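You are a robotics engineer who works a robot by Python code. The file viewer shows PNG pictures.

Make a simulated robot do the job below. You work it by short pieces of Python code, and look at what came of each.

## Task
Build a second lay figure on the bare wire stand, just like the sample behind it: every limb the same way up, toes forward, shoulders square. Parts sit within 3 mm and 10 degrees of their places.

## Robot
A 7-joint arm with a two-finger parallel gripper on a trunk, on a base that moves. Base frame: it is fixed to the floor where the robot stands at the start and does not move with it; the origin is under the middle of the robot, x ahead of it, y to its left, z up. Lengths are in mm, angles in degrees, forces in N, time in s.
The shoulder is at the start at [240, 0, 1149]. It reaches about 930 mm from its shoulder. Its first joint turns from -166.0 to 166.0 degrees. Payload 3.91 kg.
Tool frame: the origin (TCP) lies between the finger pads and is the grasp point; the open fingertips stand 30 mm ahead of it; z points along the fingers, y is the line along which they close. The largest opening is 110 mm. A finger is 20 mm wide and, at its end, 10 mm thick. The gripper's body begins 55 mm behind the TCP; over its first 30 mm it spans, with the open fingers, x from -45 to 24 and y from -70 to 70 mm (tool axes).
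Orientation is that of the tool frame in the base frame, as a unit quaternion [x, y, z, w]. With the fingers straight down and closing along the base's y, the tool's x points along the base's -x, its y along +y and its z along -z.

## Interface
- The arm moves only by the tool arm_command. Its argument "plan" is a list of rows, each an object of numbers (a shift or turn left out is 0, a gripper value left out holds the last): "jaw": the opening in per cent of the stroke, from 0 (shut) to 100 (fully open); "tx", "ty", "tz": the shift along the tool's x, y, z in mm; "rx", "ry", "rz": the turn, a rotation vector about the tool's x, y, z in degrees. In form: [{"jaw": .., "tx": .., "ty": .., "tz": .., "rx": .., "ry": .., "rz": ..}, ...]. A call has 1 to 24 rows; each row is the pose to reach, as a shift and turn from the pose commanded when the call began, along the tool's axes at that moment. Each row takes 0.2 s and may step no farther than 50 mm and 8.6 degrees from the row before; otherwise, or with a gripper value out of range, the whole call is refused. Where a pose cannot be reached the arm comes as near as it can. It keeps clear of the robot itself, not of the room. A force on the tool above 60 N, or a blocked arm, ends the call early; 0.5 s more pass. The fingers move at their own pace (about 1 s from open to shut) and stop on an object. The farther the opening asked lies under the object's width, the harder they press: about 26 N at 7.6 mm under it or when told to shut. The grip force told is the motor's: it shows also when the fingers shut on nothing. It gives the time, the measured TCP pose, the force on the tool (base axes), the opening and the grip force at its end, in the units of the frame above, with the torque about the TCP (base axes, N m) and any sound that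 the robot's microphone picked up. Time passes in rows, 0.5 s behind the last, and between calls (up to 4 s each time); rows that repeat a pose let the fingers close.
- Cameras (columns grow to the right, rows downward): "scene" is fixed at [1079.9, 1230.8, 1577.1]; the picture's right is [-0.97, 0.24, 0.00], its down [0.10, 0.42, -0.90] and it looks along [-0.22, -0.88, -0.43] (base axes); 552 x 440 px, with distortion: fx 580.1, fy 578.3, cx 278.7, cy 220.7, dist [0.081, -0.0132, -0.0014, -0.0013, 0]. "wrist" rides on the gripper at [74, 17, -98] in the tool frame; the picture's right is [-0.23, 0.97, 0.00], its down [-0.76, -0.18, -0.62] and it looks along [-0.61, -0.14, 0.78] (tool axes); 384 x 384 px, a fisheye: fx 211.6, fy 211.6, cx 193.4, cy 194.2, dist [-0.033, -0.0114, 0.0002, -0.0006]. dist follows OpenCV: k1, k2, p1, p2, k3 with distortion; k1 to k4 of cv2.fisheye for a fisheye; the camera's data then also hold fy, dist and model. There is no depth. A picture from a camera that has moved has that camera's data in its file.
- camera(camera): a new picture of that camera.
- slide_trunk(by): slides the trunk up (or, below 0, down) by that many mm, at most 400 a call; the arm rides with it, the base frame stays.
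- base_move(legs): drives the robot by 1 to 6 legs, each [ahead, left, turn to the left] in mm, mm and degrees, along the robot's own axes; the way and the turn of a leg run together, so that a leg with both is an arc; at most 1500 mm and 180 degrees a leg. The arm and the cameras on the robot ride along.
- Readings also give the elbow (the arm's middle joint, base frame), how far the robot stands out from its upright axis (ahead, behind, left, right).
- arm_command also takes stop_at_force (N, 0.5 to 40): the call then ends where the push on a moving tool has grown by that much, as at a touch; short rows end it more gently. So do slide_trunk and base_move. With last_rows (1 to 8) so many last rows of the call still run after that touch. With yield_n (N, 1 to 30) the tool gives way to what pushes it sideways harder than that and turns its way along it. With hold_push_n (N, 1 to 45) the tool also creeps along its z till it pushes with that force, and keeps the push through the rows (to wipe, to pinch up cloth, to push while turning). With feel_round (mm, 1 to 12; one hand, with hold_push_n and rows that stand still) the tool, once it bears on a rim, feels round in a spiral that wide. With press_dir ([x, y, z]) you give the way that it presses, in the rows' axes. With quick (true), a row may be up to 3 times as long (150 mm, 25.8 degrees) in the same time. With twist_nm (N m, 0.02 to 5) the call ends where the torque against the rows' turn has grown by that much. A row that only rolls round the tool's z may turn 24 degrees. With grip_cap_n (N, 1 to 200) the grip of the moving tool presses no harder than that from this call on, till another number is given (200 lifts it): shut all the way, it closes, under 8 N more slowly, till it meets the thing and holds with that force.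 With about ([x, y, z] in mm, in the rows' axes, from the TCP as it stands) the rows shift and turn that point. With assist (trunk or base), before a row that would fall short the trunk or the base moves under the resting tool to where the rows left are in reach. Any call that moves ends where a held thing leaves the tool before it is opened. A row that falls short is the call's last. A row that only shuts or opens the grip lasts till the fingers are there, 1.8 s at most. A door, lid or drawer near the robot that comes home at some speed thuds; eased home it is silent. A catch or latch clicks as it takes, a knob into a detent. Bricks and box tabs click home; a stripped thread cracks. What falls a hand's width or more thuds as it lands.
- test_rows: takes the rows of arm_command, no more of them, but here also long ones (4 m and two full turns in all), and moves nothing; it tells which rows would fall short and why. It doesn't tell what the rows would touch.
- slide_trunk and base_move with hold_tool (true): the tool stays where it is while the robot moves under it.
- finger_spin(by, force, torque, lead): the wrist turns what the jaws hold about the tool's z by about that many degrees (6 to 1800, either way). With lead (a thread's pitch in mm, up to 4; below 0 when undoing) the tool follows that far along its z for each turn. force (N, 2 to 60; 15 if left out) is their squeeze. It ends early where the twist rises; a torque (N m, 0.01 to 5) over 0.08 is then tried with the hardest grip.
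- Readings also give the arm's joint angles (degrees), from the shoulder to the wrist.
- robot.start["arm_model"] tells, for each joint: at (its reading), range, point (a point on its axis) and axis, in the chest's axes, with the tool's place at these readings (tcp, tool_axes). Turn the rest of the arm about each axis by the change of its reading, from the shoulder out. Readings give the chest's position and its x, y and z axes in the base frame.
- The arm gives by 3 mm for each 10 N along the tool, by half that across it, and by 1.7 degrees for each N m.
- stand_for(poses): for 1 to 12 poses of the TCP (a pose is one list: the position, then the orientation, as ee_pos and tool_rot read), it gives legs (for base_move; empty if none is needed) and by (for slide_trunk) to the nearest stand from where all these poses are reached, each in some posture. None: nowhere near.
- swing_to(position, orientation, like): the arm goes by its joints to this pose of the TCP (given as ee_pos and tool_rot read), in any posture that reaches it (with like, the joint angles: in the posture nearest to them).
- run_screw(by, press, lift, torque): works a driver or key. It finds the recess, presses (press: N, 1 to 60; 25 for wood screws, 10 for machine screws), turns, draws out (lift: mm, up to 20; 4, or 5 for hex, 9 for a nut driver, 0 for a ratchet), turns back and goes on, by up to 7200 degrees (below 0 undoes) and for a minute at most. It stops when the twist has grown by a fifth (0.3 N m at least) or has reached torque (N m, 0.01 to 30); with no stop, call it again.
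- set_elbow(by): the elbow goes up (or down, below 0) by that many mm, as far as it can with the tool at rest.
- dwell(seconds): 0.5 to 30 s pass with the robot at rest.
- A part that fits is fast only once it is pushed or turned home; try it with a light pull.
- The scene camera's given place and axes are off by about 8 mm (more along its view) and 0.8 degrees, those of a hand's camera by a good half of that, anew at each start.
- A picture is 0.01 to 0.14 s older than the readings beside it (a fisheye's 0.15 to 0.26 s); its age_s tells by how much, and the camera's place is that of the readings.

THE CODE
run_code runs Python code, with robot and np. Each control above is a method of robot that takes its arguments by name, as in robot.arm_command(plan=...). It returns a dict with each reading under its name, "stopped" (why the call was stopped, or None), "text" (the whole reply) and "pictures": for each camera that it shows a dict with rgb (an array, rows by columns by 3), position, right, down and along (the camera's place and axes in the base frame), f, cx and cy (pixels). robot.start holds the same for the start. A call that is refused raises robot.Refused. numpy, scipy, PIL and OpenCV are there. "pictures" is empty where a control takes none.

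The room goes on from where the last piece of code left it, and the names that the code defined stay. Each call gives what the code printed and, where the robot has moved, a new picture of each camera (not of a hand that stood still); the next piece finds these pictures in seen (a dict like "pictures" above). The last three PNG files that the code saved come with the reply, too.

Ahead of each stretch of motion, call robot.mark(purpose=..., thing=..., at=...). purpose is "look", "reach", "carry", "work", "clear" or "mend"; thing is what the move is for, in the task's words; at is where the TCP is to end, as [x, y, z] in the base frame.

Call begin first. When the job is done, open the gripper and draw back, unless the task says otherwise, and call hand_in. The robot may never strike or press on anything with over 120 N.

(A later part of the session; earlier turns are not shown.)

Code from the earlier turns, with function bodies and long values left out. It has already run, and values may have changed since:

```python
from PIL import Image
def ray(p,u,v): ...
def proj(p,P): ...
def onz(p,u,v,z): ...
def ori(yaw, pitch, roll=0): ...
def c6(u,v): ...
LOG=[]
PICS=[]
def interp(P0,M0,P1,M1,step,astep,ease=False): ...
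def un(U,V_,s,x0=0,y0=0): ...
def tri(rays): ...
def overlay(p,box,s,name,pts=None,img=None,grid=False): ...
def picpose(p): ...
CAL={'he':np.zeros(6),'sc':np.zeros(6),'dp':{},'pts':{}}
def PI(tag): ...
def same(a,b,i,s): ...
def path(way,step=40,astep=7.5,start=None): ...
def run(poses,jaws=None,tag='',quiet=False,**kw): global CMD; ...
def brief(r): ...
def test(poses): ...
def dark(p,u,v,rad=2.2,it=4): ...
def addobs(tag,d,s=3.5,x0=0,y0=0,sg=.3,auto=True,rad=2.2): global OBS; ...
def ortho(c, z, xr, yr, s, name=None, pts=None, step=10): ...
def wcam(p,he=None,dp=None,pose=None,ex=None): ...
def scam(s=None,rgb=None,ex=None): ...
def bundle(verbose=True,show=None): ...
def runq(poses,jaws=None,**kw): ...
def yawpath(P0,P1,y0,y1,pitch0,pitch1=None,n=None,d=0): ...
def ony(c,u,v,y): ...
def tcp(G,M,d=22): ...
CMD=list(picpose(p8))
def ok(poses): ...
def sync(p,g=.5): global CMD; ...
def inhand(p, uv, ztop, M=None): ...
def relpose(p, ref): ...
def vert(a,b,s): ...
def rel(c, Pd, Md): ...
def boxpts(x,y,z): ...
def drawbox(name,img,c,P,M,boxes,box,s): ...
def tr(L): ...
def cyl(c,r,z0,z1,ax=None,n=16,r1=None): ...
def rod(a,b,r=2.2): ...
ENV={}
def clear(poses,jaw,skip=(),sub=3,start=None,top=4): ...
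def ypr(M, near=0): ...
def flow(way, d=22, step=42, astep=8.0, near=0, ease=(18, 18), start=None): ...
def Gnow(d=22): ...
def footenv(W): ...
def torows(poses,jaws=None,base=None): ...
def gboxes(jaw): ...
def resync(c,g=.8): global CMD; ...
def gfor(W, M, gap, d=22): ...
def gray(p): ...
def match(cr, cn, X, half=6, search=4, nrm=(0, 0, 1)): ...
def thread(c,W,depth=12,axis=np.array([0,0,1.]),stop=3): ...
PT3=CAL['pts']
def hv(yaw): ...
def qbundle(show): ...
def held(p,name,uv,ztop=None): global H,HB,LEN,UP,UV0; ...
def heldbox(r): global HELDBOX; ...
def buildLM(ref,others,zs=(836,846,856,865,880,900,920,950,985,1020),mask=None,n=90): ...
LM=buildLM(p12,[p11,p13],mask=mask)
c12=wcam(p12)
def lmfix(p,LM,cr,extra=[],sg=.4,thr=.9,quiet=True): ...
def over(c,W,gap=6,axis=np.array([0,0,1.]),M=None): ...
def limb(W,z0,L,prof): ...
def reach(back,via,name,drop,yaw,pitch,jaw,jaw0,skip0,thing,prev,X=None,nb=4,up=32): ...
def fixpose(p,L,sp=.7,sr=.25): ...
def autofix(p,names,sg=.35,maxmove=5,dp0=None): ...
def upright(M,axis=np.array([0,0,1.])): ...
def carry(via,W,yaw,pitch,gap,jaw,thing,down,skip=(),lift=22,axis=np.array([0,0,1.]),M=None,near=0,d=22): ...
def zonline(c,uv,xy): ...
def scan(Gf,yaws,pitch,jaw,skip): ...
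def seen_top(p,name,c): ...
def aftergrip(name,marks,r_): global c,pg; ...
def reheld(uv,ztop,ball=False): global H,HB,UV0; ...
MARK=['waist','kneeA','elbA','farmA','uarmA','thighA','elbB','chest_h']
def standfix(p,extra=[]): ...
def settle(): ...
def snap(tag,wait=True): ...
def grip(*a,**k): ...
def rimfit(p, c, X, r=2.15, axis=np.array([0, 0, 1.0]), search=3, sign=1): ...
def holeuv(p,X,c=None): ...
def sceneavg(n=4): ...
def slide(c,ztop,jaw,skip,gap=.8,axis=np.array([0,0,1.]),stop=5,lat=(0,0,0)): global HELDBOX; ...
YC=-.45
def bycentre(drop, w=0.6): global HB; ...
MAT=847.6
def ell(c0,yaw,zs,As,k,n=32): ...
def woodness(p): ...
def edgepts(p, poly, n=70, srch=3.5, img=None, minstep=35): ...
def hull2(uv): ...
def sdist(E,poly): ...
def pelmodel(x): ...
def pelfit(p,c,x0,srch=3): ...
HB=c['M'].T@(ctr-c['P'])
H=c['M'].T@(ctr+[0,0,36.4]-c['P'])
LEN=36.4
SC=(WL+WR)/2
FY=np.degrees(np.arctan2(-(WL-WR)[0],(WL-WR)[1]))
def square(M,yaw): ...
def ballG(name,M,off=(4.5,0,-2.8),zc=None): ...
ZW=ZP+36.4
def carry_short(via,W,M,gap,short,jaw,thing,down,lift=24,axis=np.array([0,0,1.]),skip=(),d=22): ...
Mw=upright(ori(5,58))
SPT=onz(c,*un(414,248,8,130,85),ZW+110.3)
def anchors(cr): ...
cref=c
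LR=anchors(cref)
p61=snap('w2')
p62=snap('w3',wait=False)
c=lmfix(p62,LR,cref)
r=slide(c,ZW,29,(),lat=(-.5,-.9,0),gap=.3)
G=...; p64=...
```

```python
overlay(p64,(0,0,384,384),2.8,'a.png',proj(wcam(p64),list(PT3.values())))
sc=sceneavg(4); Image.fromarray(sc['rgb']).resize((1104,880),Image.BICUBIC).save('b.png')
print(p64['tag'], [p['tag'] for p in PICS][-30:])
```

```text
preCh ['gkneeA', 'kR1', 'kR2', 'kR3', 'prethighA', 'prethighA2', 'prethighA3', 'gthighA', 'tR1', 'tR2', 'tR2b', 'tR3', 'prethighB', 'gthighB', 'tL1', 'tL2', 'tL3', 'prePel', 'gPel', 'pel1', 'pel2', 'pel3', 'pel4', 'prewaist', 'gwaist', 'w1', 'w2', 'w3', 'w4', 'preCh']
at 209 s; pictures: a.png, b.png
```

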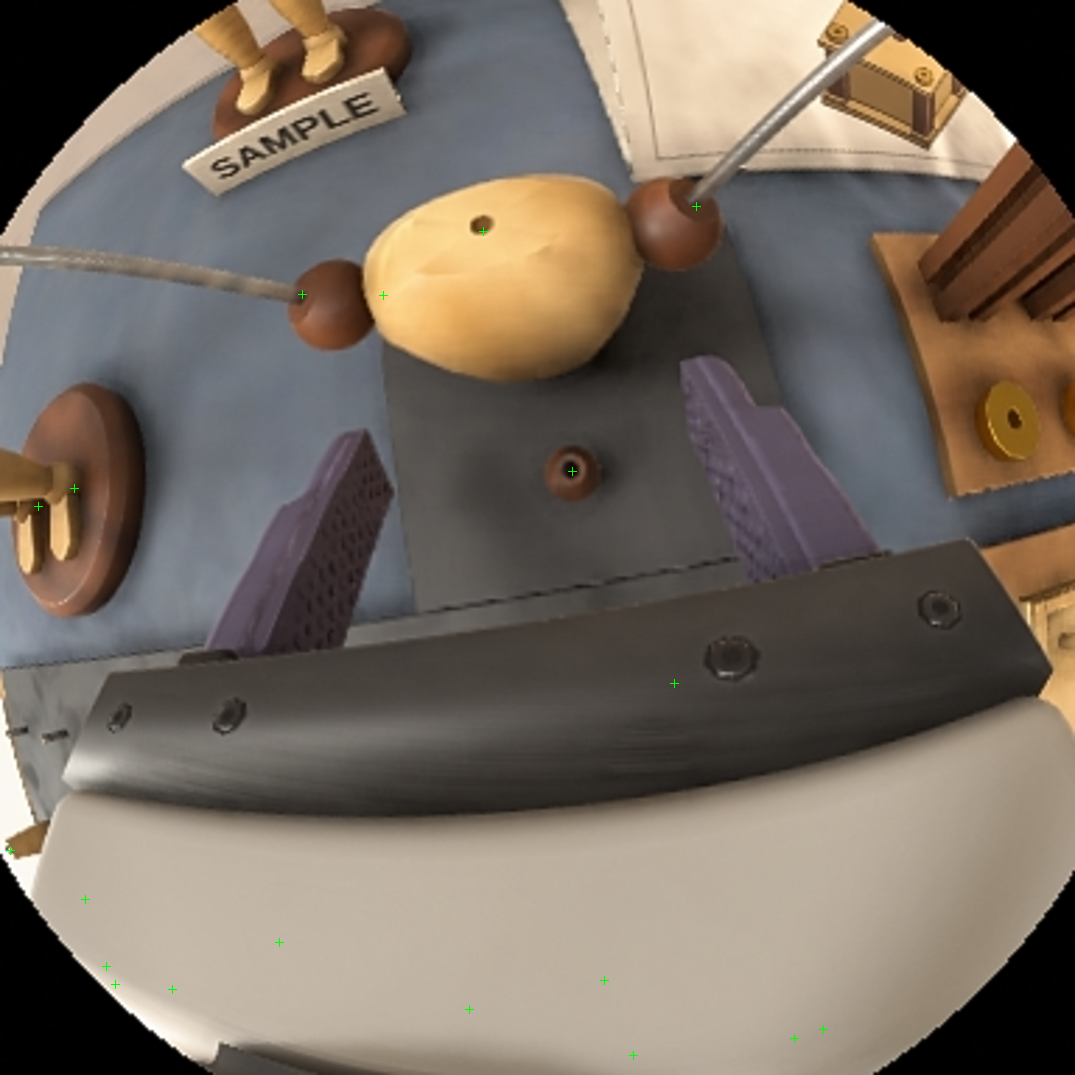

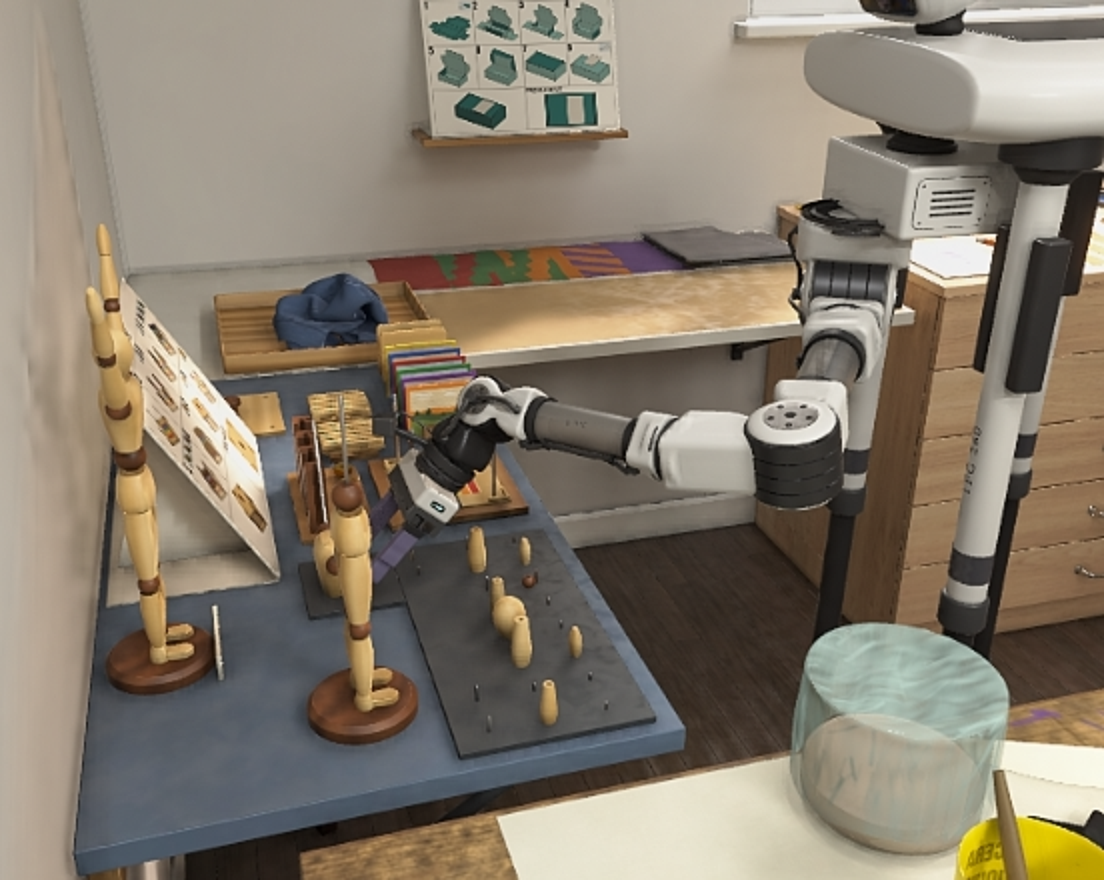

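```python
print(MARK, len(LM))
cn=wcam(p64,dp=np.zeros(6))
print(np.round([np.r_[X,proj(cn,X)[0]] for X in LM],0))
for t in ['prethighB','gthighB','prePel','gPel','prewaist','gwaist','preCh']:
    p=PI(t); cc=wcam(p); print(t,cc['P'].round(1),np.round(ypr(cc['M']),1),proj(cc,[PT3['chest_h'],PT3['armL_b'],PT3['armR_b'],PT3['elbB']]).round(1).tolist(), CAL['dp'].get(t))
```

```text
['waist', 'kneeA', 'elbA', 'farmA', 'uarmA', 'thighA', 'elbB', 'chest_h'] 18
[[ 1.183e+03  9.000e+01  8.660e+02  1.380e+02  2.600e+01]
 [ 1.231e+03  1.540e+02  9.500e+02  6.800e+01 -1.000e+01]
 [ 1.305e+03  1.300e+01  8.370e+02  1.960e+02 -1.200e+01]
 [ 1.240e+03  1.330e+02  9.540e+02  8.300e+01 -2.100e+01]
 [ 1.176e+03  1.900e+02  8.690e+02  6.500e+01  5.900e+01]
 [ 1.234e+03  1.710e+02  9.560e+02  5.600e+01 -5.000e+00]
 [ 1.238e+03  1.660e+02  8.670e+02  8.900e+01  2.500e+01]
 [ 1.208e+03  1.200e+02  8.620e+02  1.180e+02  2.500e+01]
 [ 1.227e+03  1.230e+02  8.690e+02  1.150e+02  1.600e+01]
 [ 1.225e+03  1.700e+02  9.460e+02  5.800e+01  1.000e+00]
 [ 1.219e+03  1.300e+02  8.550e+02  1.140e+02  2.700e+01]
 [ 1.239e+03  1.100e+02  8.770e+02  1.230e+02  4.000e+00]
 [ 1.225e+03  1.560e+02  8.690e+02  9.300e+01  2.600e+01]
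 [ 1.082e+03  9.900e+01  8.450e+02  1.350e+02  1.060e+02]
 [ 1.206e+03  1.900e+02  8.600e+02  7.400e+01  4.800e+01]
 [ 1.218e+03  1.710e+02  8.620e+02  8.600e+01  3.600e+01]
 [ 1.056e+03  6.300e+01  9.130e+02  1.470e+02  8.400e+01]
 [ 1.184e+03  1.420e+02  8.650e+02  9.800e+01  4.100e+01]]
prethighB [915.  313.2 954.7] [-57.6  54.7   0.1] [[174.4, -34.0], [161.2, -19.7], [186.4, -42.1], [209.6, -11.9]] [-0.46007577  0.2889382  -0.62555836 -0.1420745  -0.00421504  0.12988918]
gthighB [920.2 306.1 925.3] [-58.1  55.1   0.1] [[169.2, -45.0], [154.5, -31.4], [182.4, -52.2], [207.8, -22.7]] [-0.3855219   0.67665552 -0.51082916 -0.15492642  0.02299238  0.16077006]
prePel [923.4  18.9 921.2] [ 3.4 47.8  0.1] [[141.2, 35.9], [98.1, 55.3], [193.8, 25.6], [168.2, 100.3]] [ 0.28834205  0.28286388 -1.33874019 -0.13339373  0.00716188  0.03989524]
gPel [939.5  19.7 881.4] [ 3.1 47.9 -0.3] [[122.8, 15.9], [72.4, 43.3], [189.0, 1.5], [156.9, 94.6]] [ 0.08431311  0.57867206 -0.79270284 -0.09240689  0.03028775  0.10967352]
prewaist [908.9 206.6 916.5] [21.6 57.9 -0.5] [[392.1, 66.4], [358.4, 44.8], [412.8, 88.0], [372.3, 117.7]] [ 0.03000701  0.19622129 -0.97693844  0.04003421  0.03130535  0.05080719]
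gwaist [916.2 208.1 881.9] [21.8 58.4 -0.1] [[413.2, 64.3], [380.3, 36.3], [431.2, 89.7], [393.1, 119.5]] [ 0.29740082 -0.10415045 -0.32021674 -0.031689   -0.01091776 -0.0258801 ]
preCh [996.8  46.2 903.8] [ 2.8 48.  -0.3] [[172.5, 82.5], [107.7, 104.9], [248.4, 73.4], [204.1, 168.0]] None
at 209 s; pictures: none, as the robot has not moved
```

```python
LM=[X for X in LM if not(abs(X[0]-1056)<6 and abs(X[1]-63)<6)]
MARK=[k for k in MARK if k!='chest_h']
pa,pb=PI('prePel'),PI('gPel'); ca=wcam(pa); cb=wcam(pb)
cn=wcam(p64,dp=np.zeros(6))
ue=holeuv(p64,PT3['elbB'],cn); print('elbB',ue,proj(cn,PT3['elbB']))
c=lmfix(p64,LM,c12,extra=[(PT3['elbB'],ue,.3)],thr=.8)
uh=rimfit(p64,c,PT3['chest_h'],search=4); print('chest hole',uh,proj(c,PT3['chest_h']))
ua=rimfit(pa,ca,PT3['chest_h'],search=3); ub=rimfit(pb,cb,PT3['chest_h'],search=3); print(ua,ub)
print(tri([ray(c,*uh),ray(ca,*ua),ray(cb,*ub)]),onz(c,*uh,914.4))
overlay(p64,(90,40,280,150),6,'a.png',[uh]); overlay(pa,(70,0,230,90),6,'b.png',[ua])
```

```text
elbB (np.float64(203.3455929558531), np.float64(167.10182805709007)) [[204.09559296 167.97682806]]
lm 2 rms 1.48 dp [-0.73 -0.16 -0.62 -0.33 -0.04  0.45] vs cmd [0.28 1.81 1.23]
chest hole (np.float64(171.35487856574184), np.float64(79.75745782468547)) [[172.72987857  80.88245782]]
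(np.float64(141.19460414510658), np.float64(35.75090536041725)) (np.float64(122.9133570184712), np.float64(15.678733985462372))
(array([1053.46495909,   47.88311271,  913.13506333]), [0.3, 0.2, 0.2]) [1052.52018756   47.91703539  914.4       ]
at 209 s; pictures: a.png, b.png
```

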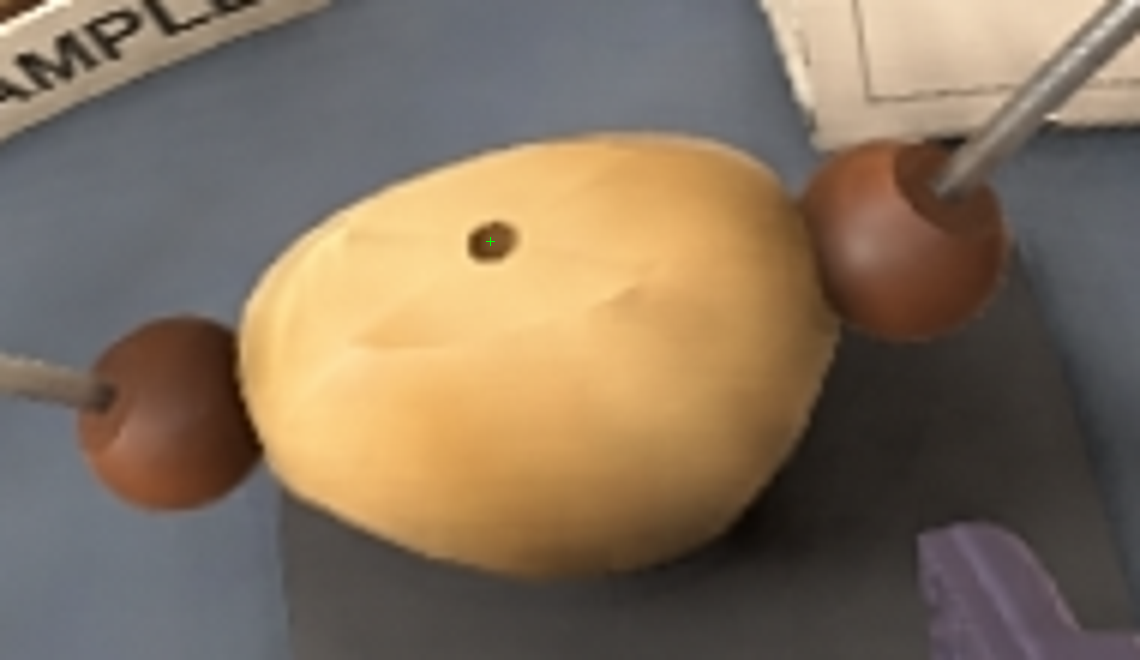

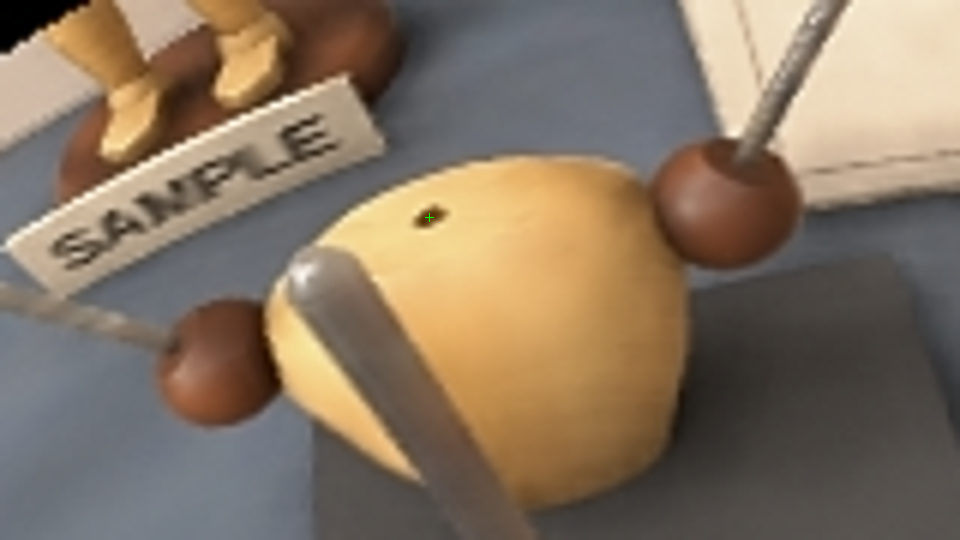

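```python
cn=wcam(p64,dp=np.zeros(6))
for X in LM:
    u,v=proj(cn,X)[0]; ur=proj(ca,X)[0]
    if 8<u<375 and 8<v<190 and ur[1]>5:
        uv,s=match(ca,cn,X,half=5,search=4); print(X.round(0),np.round([u,v],1),(uv-[u,v]).round(2),round(s,2))
mask=np.zeros((384,384),np.uint8); mask[:185]=255; mask[20:190,60:200]=0; mask[:40,60:140]=255
LMp=buildLM(pa,[pb],mask=mask,zs=(836,840,846,856,865,880,900,920,950))
print(len(LMp))
for X in LMp:
    u,v=proj(cn,X)[0]
    if 8<u<375 and 8<v<190:
        uv,s=match(ca,cn,X,half=5,search=4); print(X.round(0),np.round([u,v],1),(uv-[u,v]).round(2),round(s,2))
```

```text
[1183.   90.  866.] [138.5  26. ] [-1.   -1.44] 0.97
[1176.  190.  869.] [65.3 59.3] [-0.75 -1.69] 0.97
[1238.  166.  867.] [89.3 24.6] [-0.94 -1.  ] 0.94
[1208.  120.  862.] [118.  25.] [-0.25 -1.5 ] 0.96
[1227.  123.  869.] [114.9  15.8] [-0.94 -1.44] 0.91
[1219.  130.  855.] [113.5  26.6] [-0.62 -0.31] 0.95
[1225.  156.  869.] [93.  25.7] [-1.12 -1.  ] 0.97
[1082.   99.  845.] [135.1 106.3] [-4.    3.88] 0.66
[1206.  190.  860.] [73.6 47.5] [-1.12 -0.06] 0.97
[1218.  171.  862.] [85.6 35.8] [-0.94 -1.  ] 0.99
[1184.  142.  865.] [98.3 41.1] [-0.06 -1.5 ] 0.97
17
[1051.   49.  914.] [169.2  84. ] [-0.88 -2.31] 0.97
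[1010. -108.  858.] [362.2 151.5] [ 1.12 -0.62] 0.96
[1082.  -76.  846.] [311.7  85.7] [ 0.5  -1.25] 0.96
[1062.  -92.  850.] [332.  102.1] [2.5  3.88] 0.72
[1009.  -93.  859.] [352.1 152. ] [ 0.94 -0.5 ] 0.85
[1049.  -93.  848.] [336.  114.6] [-0.31 -1.88] 0.98
[ 999. -107.  857.] [363.3 163. ] [ 1.19 -0.38] 0.73
[1047. -112.  851.] [351.7 116.4] [ 2.06 -2.69] 0.93
at 209 s; pictures: none, as the robot has not moved
```

```python
L2=[X for X in LM if X[0]>1150]+[X for X in LMp if X[1]<-60]
c=lmfix(p64,L2,ca,extra=[(PT3['elbB'],ue,.3),(PT3['chest_h'],uh,.4)],thr=.92,sg=.5)
print(tri([ray(c,*uh),ray(ca,*ua),ray(cb,*ub)]),onz(c,*uh,914.4), onz(c,*ue,859.9))
# wire roots on the flats
rl=un(108,397,6,90,40); rr=un(945,187,6,90,40)
rla=un(176,348,6,70,0); rra=un(742,157,6,70,0)
print(tri([ray(c,*rl),ray(ca,*rla)]),tri([ray(c,*rr),ray(ca,*rra)]))
for z in(909,910,911): 
    a=onz(c,*rl,z); b=onz(c,*rr,z); print(z,a.round(1),b.round(1),((a+b)/2).round(1),np.linalg.norm(a-b).round(1),np.degrees(np.arctan2(b[0]-a[0],a[1]-b[1])).round(1))
# ball centres
bl=un(176,413,6,90,40); br=un(903,241,6,90,40); bla=un(220,362,6,70,0); bra=un(725,204,6,70,0)
print(tri([ray(c,*bl),ray(ca,*bla)]),tri([ray(c,*br),ray(ca,*bra)]))
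```

```text
lm 10 rms 0.41 dp [-0.4  -0.19 -2.32 -0.07 -0.03  0.05] vs cmd [ 0.6   1.78 -0.47]
(array([1051.56415643,   47.08759633,  914.51351369]), [0.0, 0.1, 0.1]) [1051.64519671   47.11513662  914.4       ] [1008.1277089    39.99511955  859.9       ]
(array([1049.33728954,   91.94429874,  907.971344  ]), [0.1, 0.1]) (array([1053.67247134,    3.01379383,  910.29153169]), [0.0, 0.0])
909 [1048.7   91.2  909. ] [1054.6    2.7  909. ] [1051.6   46.9  909. ] 88.6 3.8
910 [1048.    90.6  910. ] [1053.9    3.   910. ] [1050.9   46.8  910. ] 87.8 3.8
911 [1047.4   90.   911. ] [1053.2    3.2  911. ] [1050.3   46.6  911. ] 86.9 3.8
(array([1048.58533844,   87.02180669,  901.40701637]), [0.4, 0.4]) (array([1053.31582764,    6.95514417,  900.96319012]), [0.0, 0.0])
at 209 s; pictures: none, as the robot has not moved
```

```python
PT3['chest_h']=np.array([1051.6,47.1,914.4]); CY=3.5
M=ori(CY,48); Gp=np.r_[PT3['chest_h'][:2],MAT+16]+hv(CY)*1
Pe,Me=rel(c,tcp(Gp,M)-M[:,1]*YC,M)
ps=path([(Pe-hv(CY)*15+[0,0,3],Me,22),(Pe,Me,9)])
print(len(ps),Pe.round(1))
if clear(ps,74)>0 and ok(ps):
    robot.mark(purpose='reach',thing='chest',at=Pe.tolist())
    r=run(ps,quiet=True)
    if not r['stopped']:
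        r=run([tuple(CMD)],jaws=0); LOG[-1]=('still',LOG[-1][1])
        pg=snap('gCh'); cg=wcam(pg,dp=np.zeros(6))
        overlay(pg,(0,0,384,260),3.5,'a.png',proj(cg,[PT3['chest_h'],PT3['elbB']]))
```

```text
4 [1037.3   44.   880.4]
clear [('chest', (1.3, 'gR', 0.92)), ('elbB', (26.8, 'fL', 0.0)), ('uarmA', (35.5, 'motor', 0.0)), ('pins', (64.5, 'rail', 0.42))]
t 211.6 ee [1038.9, 45.3, 880.6] err [1.6 1.3 0.2] [-0.1 -0.   0.2] F [-0.2, 0.8, 0.2] [-0.03, -0.01, -0.01] jaw 60.0 25.3 q [-57, 80, 99, 103, 138, 60, -63] elb [633.0, 276.0, 1077.0] chest [309.1, 0.2, 1145.4] ['mean force: [0.03, -0.03, 0.05]', "joints allow a turn about the tool's z of: [290.0, -150.0]"]
at 212 s; pictures: scene, wrist, a.png
```

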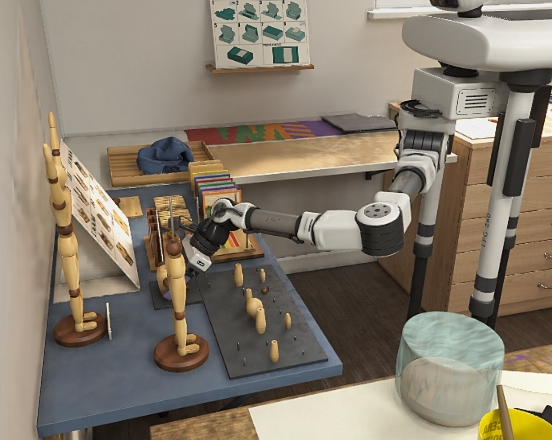

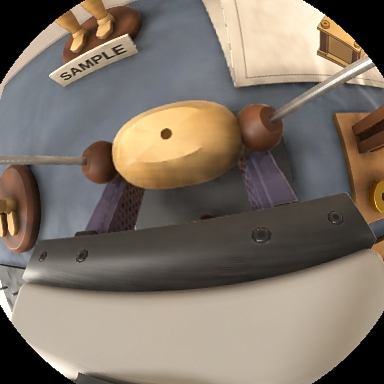

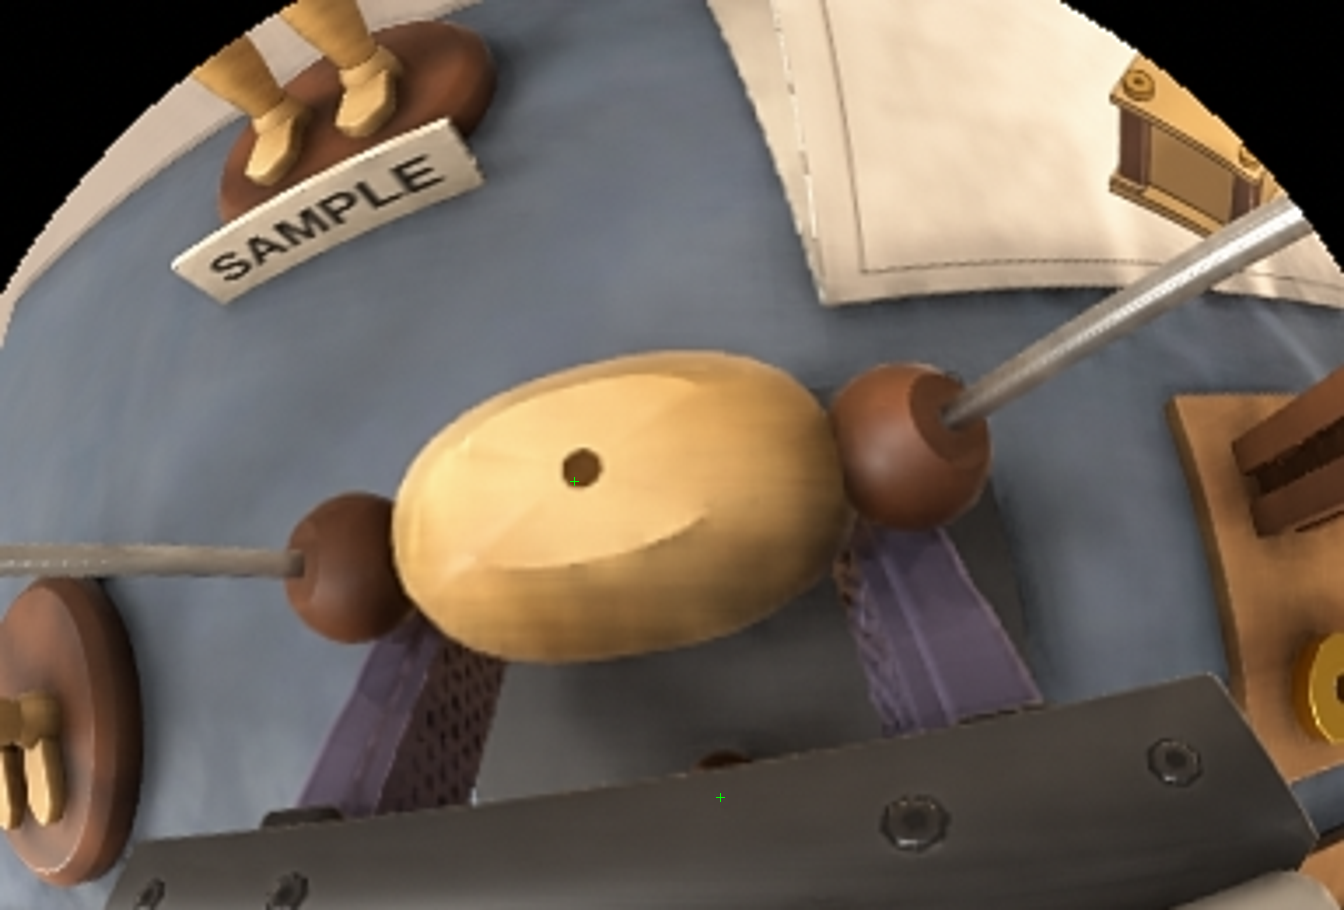

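```python
c64=wcam(p64)
mask=np.zeros((384,384),np.uint8); mask[:200]=255; mask[45:260,0:265]=0; mask[:75,60:150]=255
LMq=buildLM(p64,[pa],mask=mask,zs=(836,840,846,856,865,880,900,920,950))
print(len(LMq))
c=lmfix(pg,L2+LMq,c64,thr=.92,sg=.5)
uh2=rimfit(pg,c,PT3['chest_h'],search=5); print(uh2,proj(c,PT3['chest_h']),(onz(c,*uh2,914.4)-PT3['chest_h']).round(2))
rl2=un(298,563,3.5); rr2=un(950,418,3.5)
for z in(909,):
    a=onz(c,*rl2,z); b=onz(c,*rr2,z); print(z,a.round(1),b.round(1),((a+b)/2).round(1),np.linalg.norm(a-b).round(1),np.degrees(np.arctan2(b[0]-a[0],a[1]-b[1])).round(1))
print(tri([ray(c,*rl2),ray(c64,*rl),ray(ca,*rla)]),tri([ray(c,*rr2),ray(c64,*rr),ray(ca,*rra)]))
print(c['P'].round(2),np.round(ypr(c['M']),2))
overlay(pg,(70,90,300,200),5.5,'a.png',[uh2,rl2,rr2])
```

```text
25
lm 24 rms 0.7 dp [-0.53  0.69 -1.32  0.05  0.    0.01] vs cmd [ 0.96  1.36 -0.64]
(np.float64(165.56520719278106), np.float64(133.54421064149062)) [[164.19020719 134.66921064]] [ 0.38 -0.61  0.  ]
909 [1049.5   91.3  909. ] [1054.7    2.1  909. ] [1052.1   46.7  909. ] 89.4 3.3
(array([1049.9463825 ,   92.4165436 ,  907.37731778]), [0.2, 0.3, 0.1]) (array([1054.07939372,    2.79936948,  910.02714985]), [0.4, 0.2, 0.2])
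[1038.29   45.39  879.78] [ 3.83 47.99  0.32]
at 212 s; pictures: a.png
```

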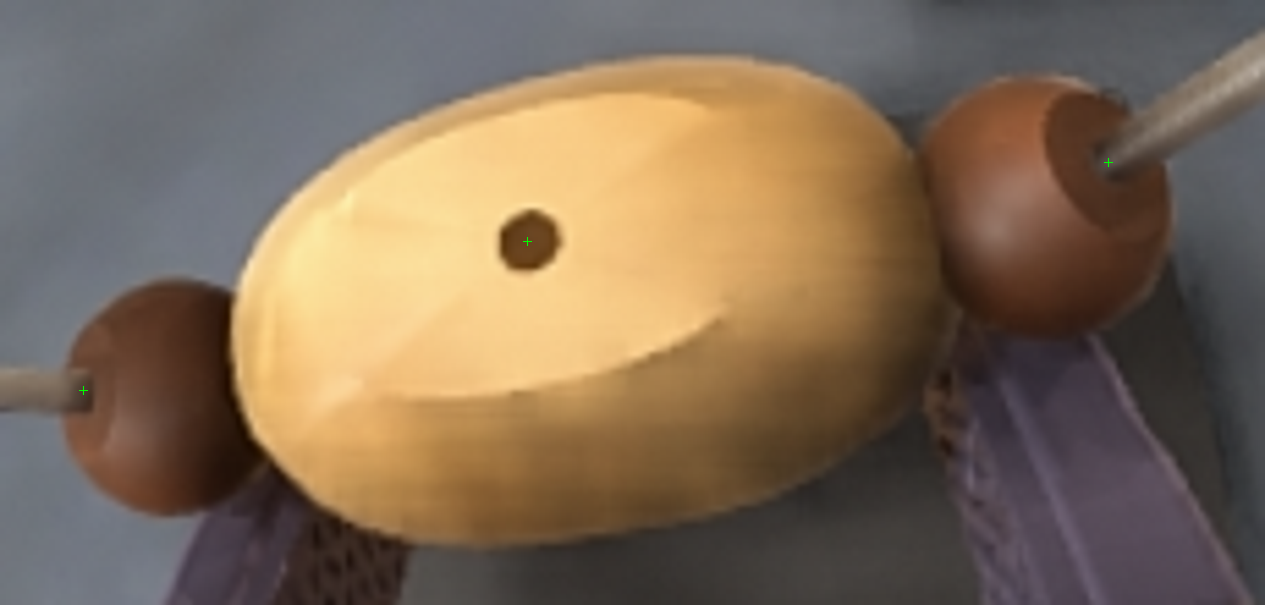

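```python
from scipy.spatial import cKDTree
held(pg,'chest_h',uh2); print(YC)
FW=c['M'].T@hv(CY)
HCL=(ENV['chest']-c['P'])@c['M']; CH0=dict(P=c['P'].copy(),M=c['M'].copy())
def hclear(ps,skip=(),start=None):
    P0,M0=start or CMD; res={}; allp=[]
    for P,M in ps: allp+=interp(P0,M0,P,M,8,4); P0,M0=P,M
    for k,X in ENV.items():
        if k in skip: continue
        T=cKDTree(X)
        for i,(P,M) in enumerate(allp):
            d=T.query(P+HCL@M.T)[0].min()
            if k not in res or d<res[k][0]: res[k]=(round(float(d),1),round(i/len(allp),2))
    out=sorted(res.items(),key=lambda a:a[1][0])[:4]; print('held clear',out); return out[0][1][0]
ENVchest=ENV.pop('chest'); CHP={k:PT3.pop(k) for k in('chest_h','armL_b','armR_b','armL_t')}
resync(c)
M=square(ori(FY,48),FY); print(np.round(ypr(M),2),SPT)
G=Gnow(); y0=ypr(CMD[1]); y1=ypr(M); Ge=SPT+[0,0,10]-M@HB+M[:,2]*22-hv(FY)*62
ps=flow([(G+[0,0,30],*y0),(np.array([1030,66,985.]),*y1),(np.array([995,150,1140.]),*y1),(Ge,*y1)],ease=(9,12))
more=[(ps[-1][0]+hv(FY)*62,M),(ps[-1][0]+hv(FY)*62-[0,0,97],M)]
print(len(ps),clear(ps+more[:1],60),hclear(ps+more[:1]),ok(ps+more),clear(more[1:],60,start=more[0]))
```

```text
top [ 33.38  -0.37 -16.53] bottom [-11.51  -0.56  32.94] len 66.8
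-0.45
resync [ 0.96  1.36 -0.64] [-0.05 -0.04  0.19]
[ 3.17 47.78 -0.24] [1038.68928289  272.4827494  1180.2       ]
clear [('spine', (30.5, 'fL', 0.98)), ('elbB', (30.7, 'gL', 0.0)), ('uarmA', (56.0, 'motor', 0.0)), ('pins', (71.8, 'motor', 0.0))]
held clear [('spine', (10.4, 0.96)), ('elbB', (20.2, 0.0)), ('thighR', (88.6, 0.0)), ('pelvis', (89.9, 0.07))]
clear [('waistB', (18.5, 'fL', 0.67)), ('spine', (27.0, 'fL', 0.0)), ('pelvis', (28.5, 'fL', 0.67)), ('wR', (50.6, 'fL', 0.67))]
13 30.5 10.4 True 18.5
at 212 s; pictures: scene, wrist
```

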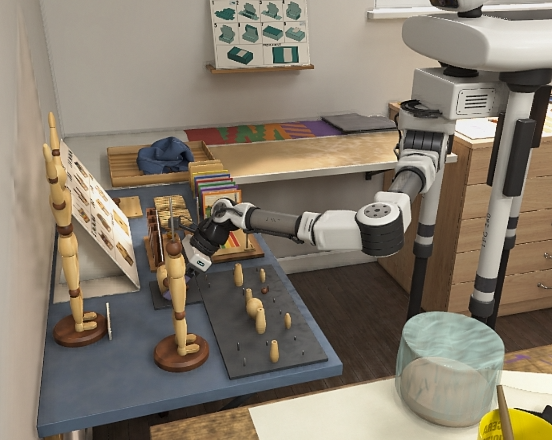

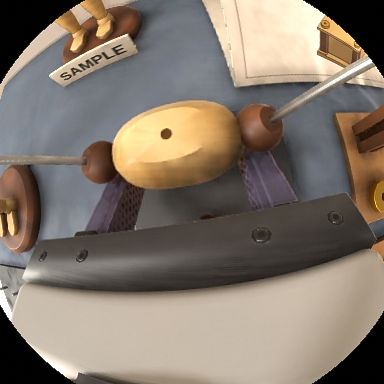

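```python
robot.mark(purpose='carry',thing='chest',at=more[-1][0].tolist()); r=run(ps)
p65=snap('ch1'); cn=wcam(p65,dp=np.zeros(6))
overlay(p65,(0,0,384,260),3.5,'a.png',proj(cn,[SPT,SPT-[0,0,40],SPT-[0,0,85]]))
print(rimfit(p65,cn,cn['P']+cn['M']@H,search=4),UV0)
```

```text
t 214.6 ee [963.1, 268.5, 1222.6] err [-0.1  0.8  0.3] [-0.2  0.2 -0.3] F [0.2, 1.0, -0.8] [-0.02, 0.02, 0.0] jaw 60.0 25.4 q [-80, 101, 65, 94, 92, 74, -22] elb [505.0, 339.0, 1223.0] chest [310.2, 0.1, 1143.5] ["joints allow a turn about the tool's z of: [190.0, -150.0]"]
(np.float64(165.56520719278106), np.float64(133.29421064149065)) [165.56520719 133.54421064]
at 215 s; pictures: scene, wrist, a.png
```

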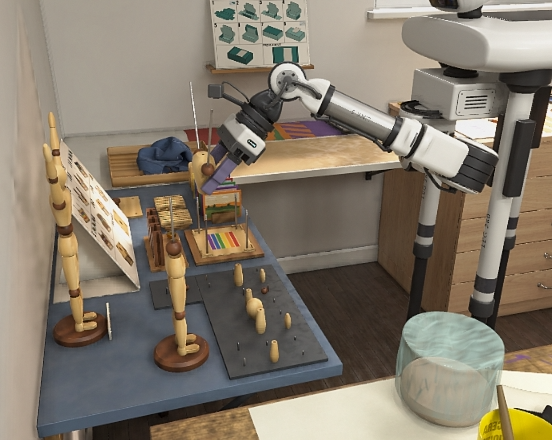

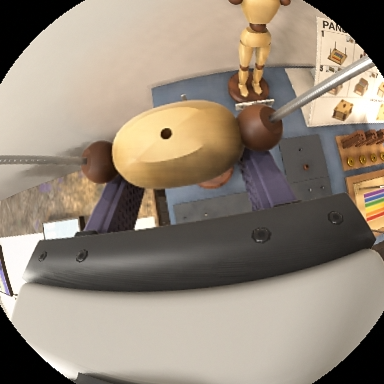

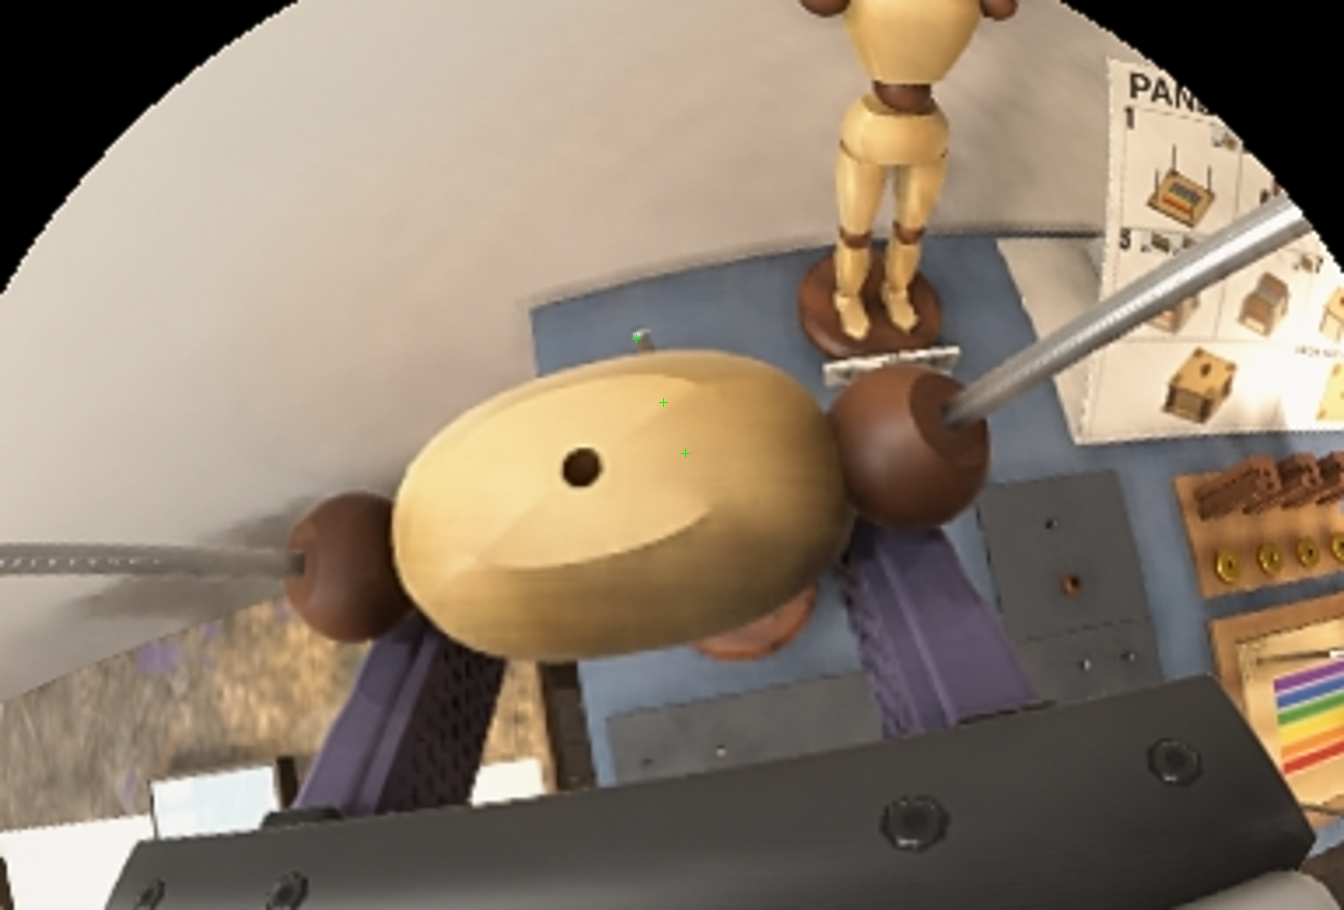

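```python
c=standfix(p65)
for t in['w1','w2','w3']:
    q=wcam(PI(t)); print(t,q['P'].round(1),np.round(ypr(q['M']),1),proj(q,SPT).round(1))
overlay(p65,(168,84,200,108),36,'a.png',proj(c,[SPT,SPT-[0,0,4],SPT-[0,0,10]]))
q=wcam(PI('w1')); u,v=proj(q,SPT)[0]; bx=(int(u)-16,int(v)-12,int(u)+16,int(v)+12); overlay(PI('w1'),bx,36,'b.png',proj(q,[SPT,SPT-[0,0,4],SPT-[0,0,10]]))
sc=sceneavg(8); overlay(sc,(150,130,250,260),8,'c.png',proj(sc,[SPT,c['P']+c['M']@HB,c['P']+c['M']@H]))
```

```text
lm 10 rms 0.42 dp [-0.51  0.38  0.11 -0.04  0.06 -0.07] vs cmd [-0.24  0.65  1.07]
w1 [ 993.6  265.9 1222. ] [ 6.  58.5  1.4] [[181.3 115.6]]
w2 [1029.4  271.2 1219.6] [ 6.1 58.4  1.4] [[192.9 161.1]]
w3 [1029.3  271.3 1196.7] [ 6.  58.5  1.3] [[188.1 160.4]]
at 215 s; pictures: a.png, b.png, c.png
```

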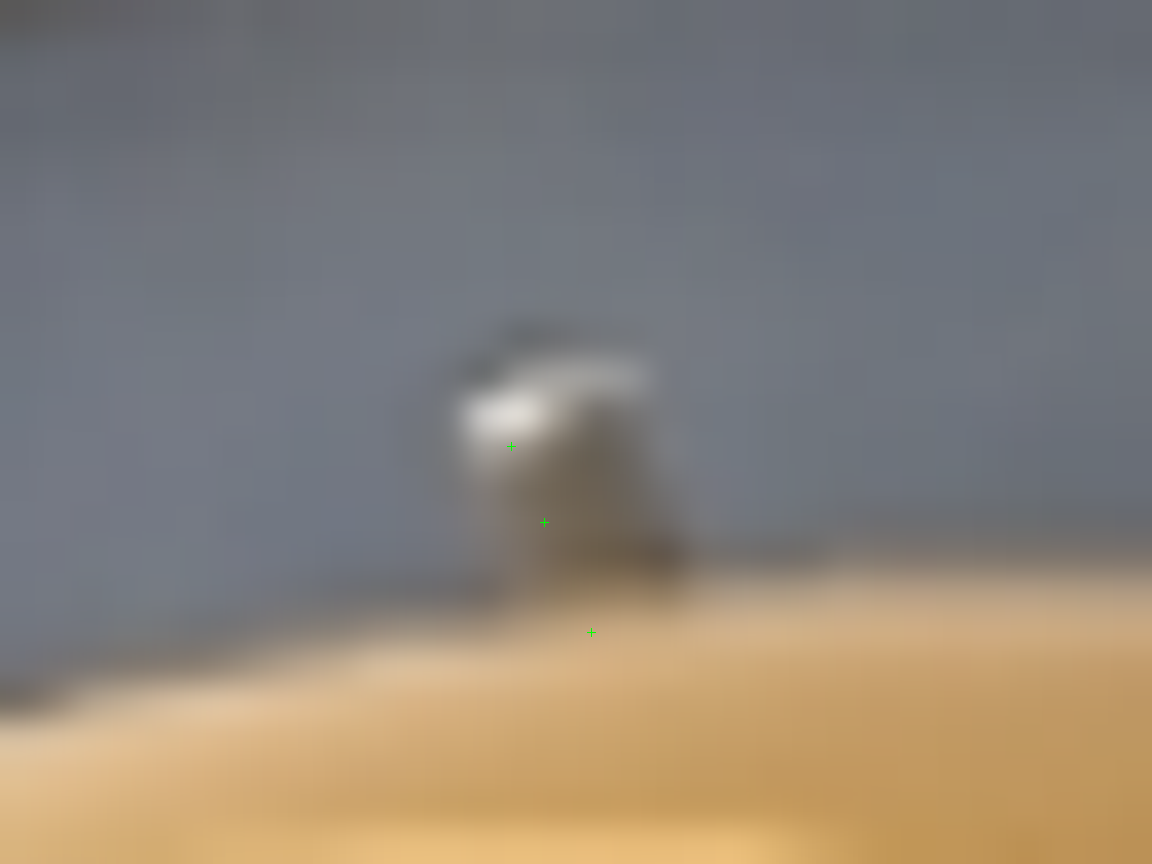

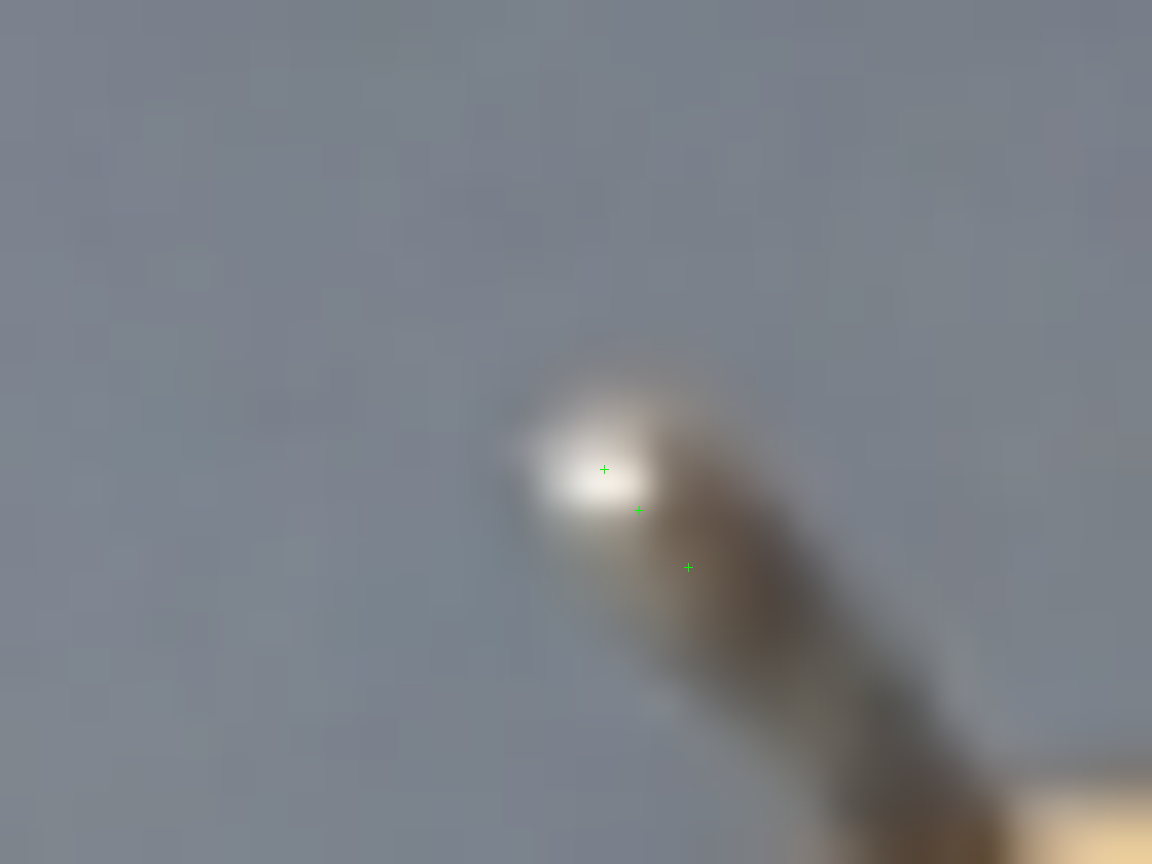

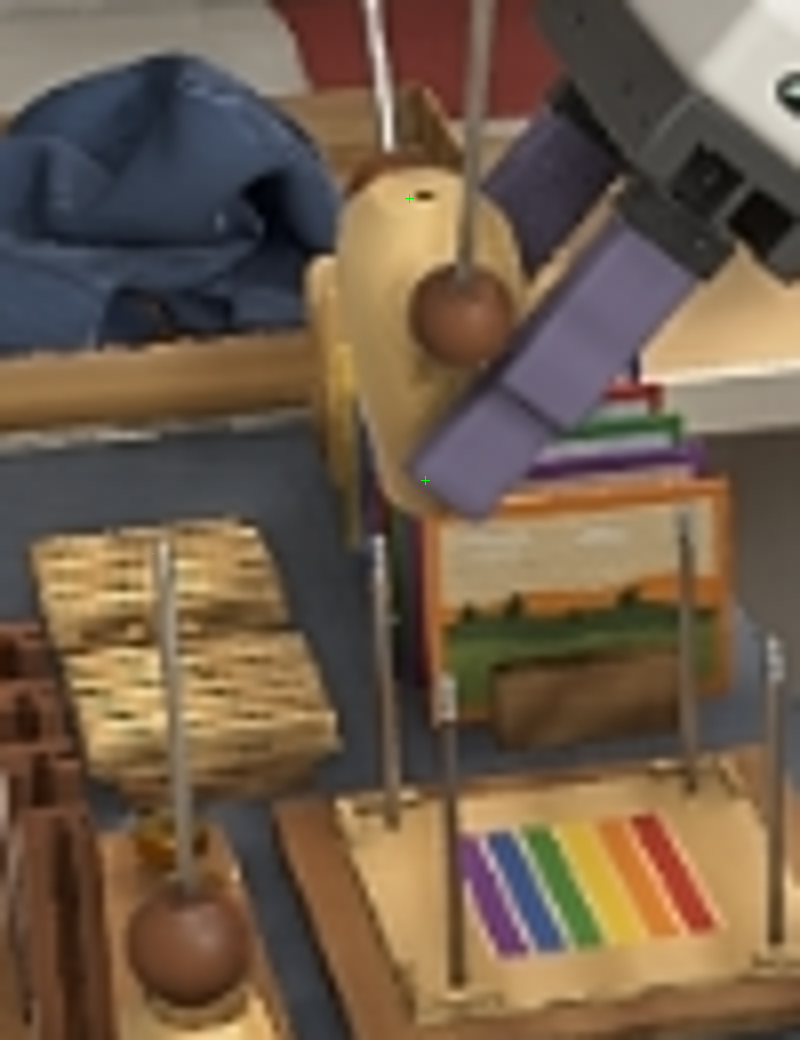

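```python
tip=un(542,408,36,168,84); Wt=onz(c,*tip,SPT[2]); print(Wt.round(2),(Wt-SPT).round(2))
c65=c; W1=.6*Wt+.4*SPT
print(proj(sc,[SPT,Wt,c['P']+c['M']@H]).round(2),un(165,538,8,150,130),un(424,195,8,150,130))
r=over(c,W1,gap=6,M=M)
p66=snap('ch2'); A65=[X for X in LM+LMq+LMp+[PT3['elbB']]]
def vis(cr,X):
    u,v=proj(cr,X)[0]; return 8<u<375 and 8<v<195 and np.hypot(u-193,v-194)<208 and not(80<u<300 and 98<v<200)
A65=[X for X in A65 if vis(c65,X)]; print(len(A65))
c=lmfix(p66,A65,c65,thr=.9); bot=c['P']+c['M']@HB; print('bottom-tip',(bot-W1).round(2),'tilt',np.degrees((c['M']@(H-HB)/LEN)[:2]).round(2))
sc=sceneavg(8); pts=proj(sc,[W1,W1-[0,0,40],W1-[0,0,80],bot,c['P']+c['M']@H]); print(pts.round(2)); overlay(sc,(140,140,210,250),10,'c.png',pts)
```

```text
[1039.61  271.67 1180.2 ] [ 0.92 -0.81  0.  ]
[[168.31 198.76]
 [167.75 198.63]
 [200.69 154.43]] (170.1875, 196.8125) (202.5625, 153.9375)
48
lm 8 rms 0.32 dp [-0.27  0.38  0.29  0.04  0.05 -0.1 ] vs cmd [-1.27 -0.12  1.13]
bottom-tip [-0.97 -0.66  6.09] tilt [-0.11 -0.15]
[[166.91 198.83]
 [168.58 218.9 ]
 [170.17 238.33]
 [167.17 195.53]
 [164.26 160.27]]
at 217 s; pictures: scene, wrist, c.png
```

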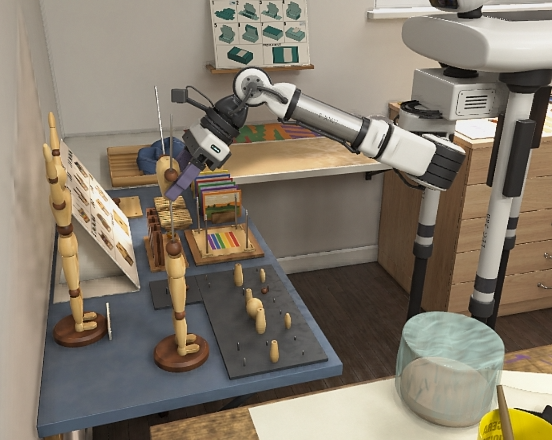

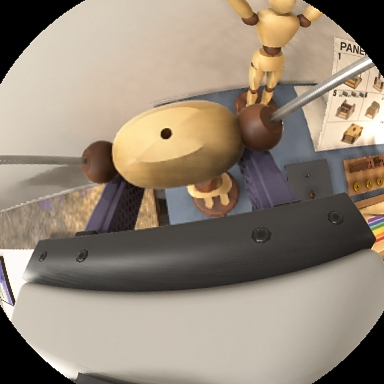

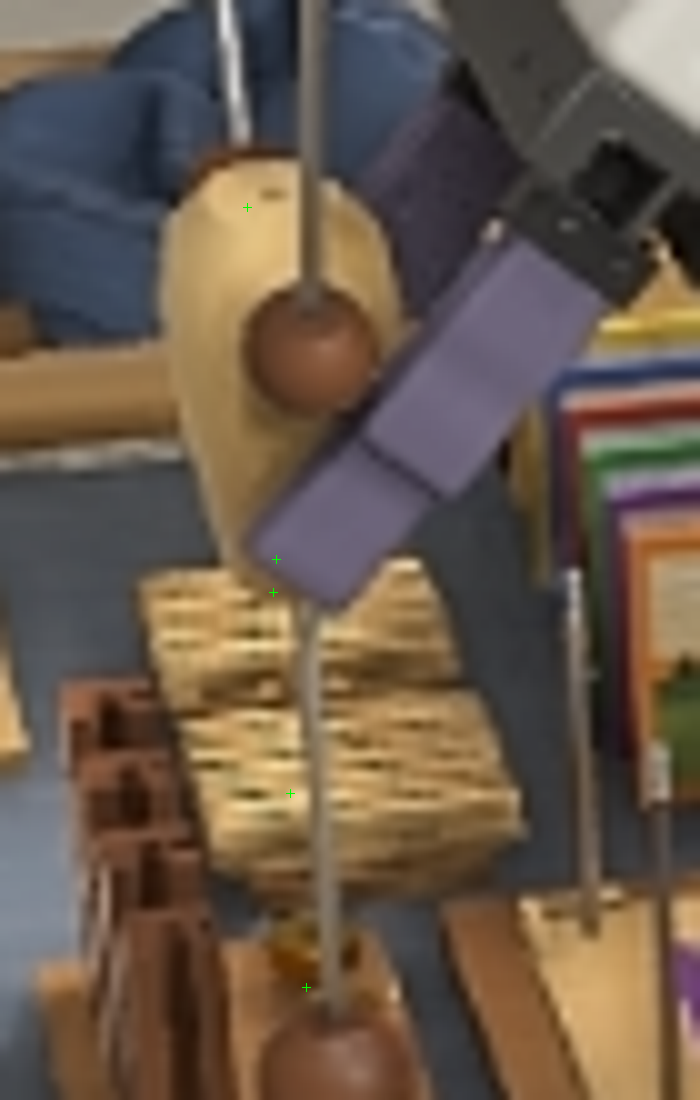

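```python
W2=W1+[-.5,-.15,0]
r=thread(c,W2,depth=12,stop=3)
p67=snap('ch3',wait=False); c66=wcam(p66)
c=lmfix(p67,[X for X in A65 if vis(c66,X)],c66,thr=.9); bot=c['P']+c['M']@HB; print('bottom-tip',(bot-W2).round(2),rimfit(p67,c,c['P']+c['M']@H,search=4),UV0)
```

```text
lateral [0.47 0.51 0.  ] gap 6.1
t 219.1 ee [1025.8, 271.1, 1199.2] err [-0.6  0.5  0. ] [ 0.   0.2 -0.2] F [-0.2, 0.1, -1.4] [0.01, 0.04, 0.02] jaw 60.0 25.9 q [-71, 100, 70, 84, 95, 70, -20] elb [557.0, 321.0, 1218.0] chest [310.1, -0.0, 1143.5] ["joints allow a turn about the tool's z of: [190.0, -150.0]"]
lm 12 rms 0.29 dp [ 0.08 -0.88 -0.05  0.05  0.07 -0.1 ] vs cmd [-0.16 -0.26  0.68]
bottom-tip [  1.11  -0.17 -12.45] (np.float64(165.56520719278106), np.float64(133.2942106414907)) [165.56520719 133.54421064]
at 219 s; pictures: scene, wrist
```

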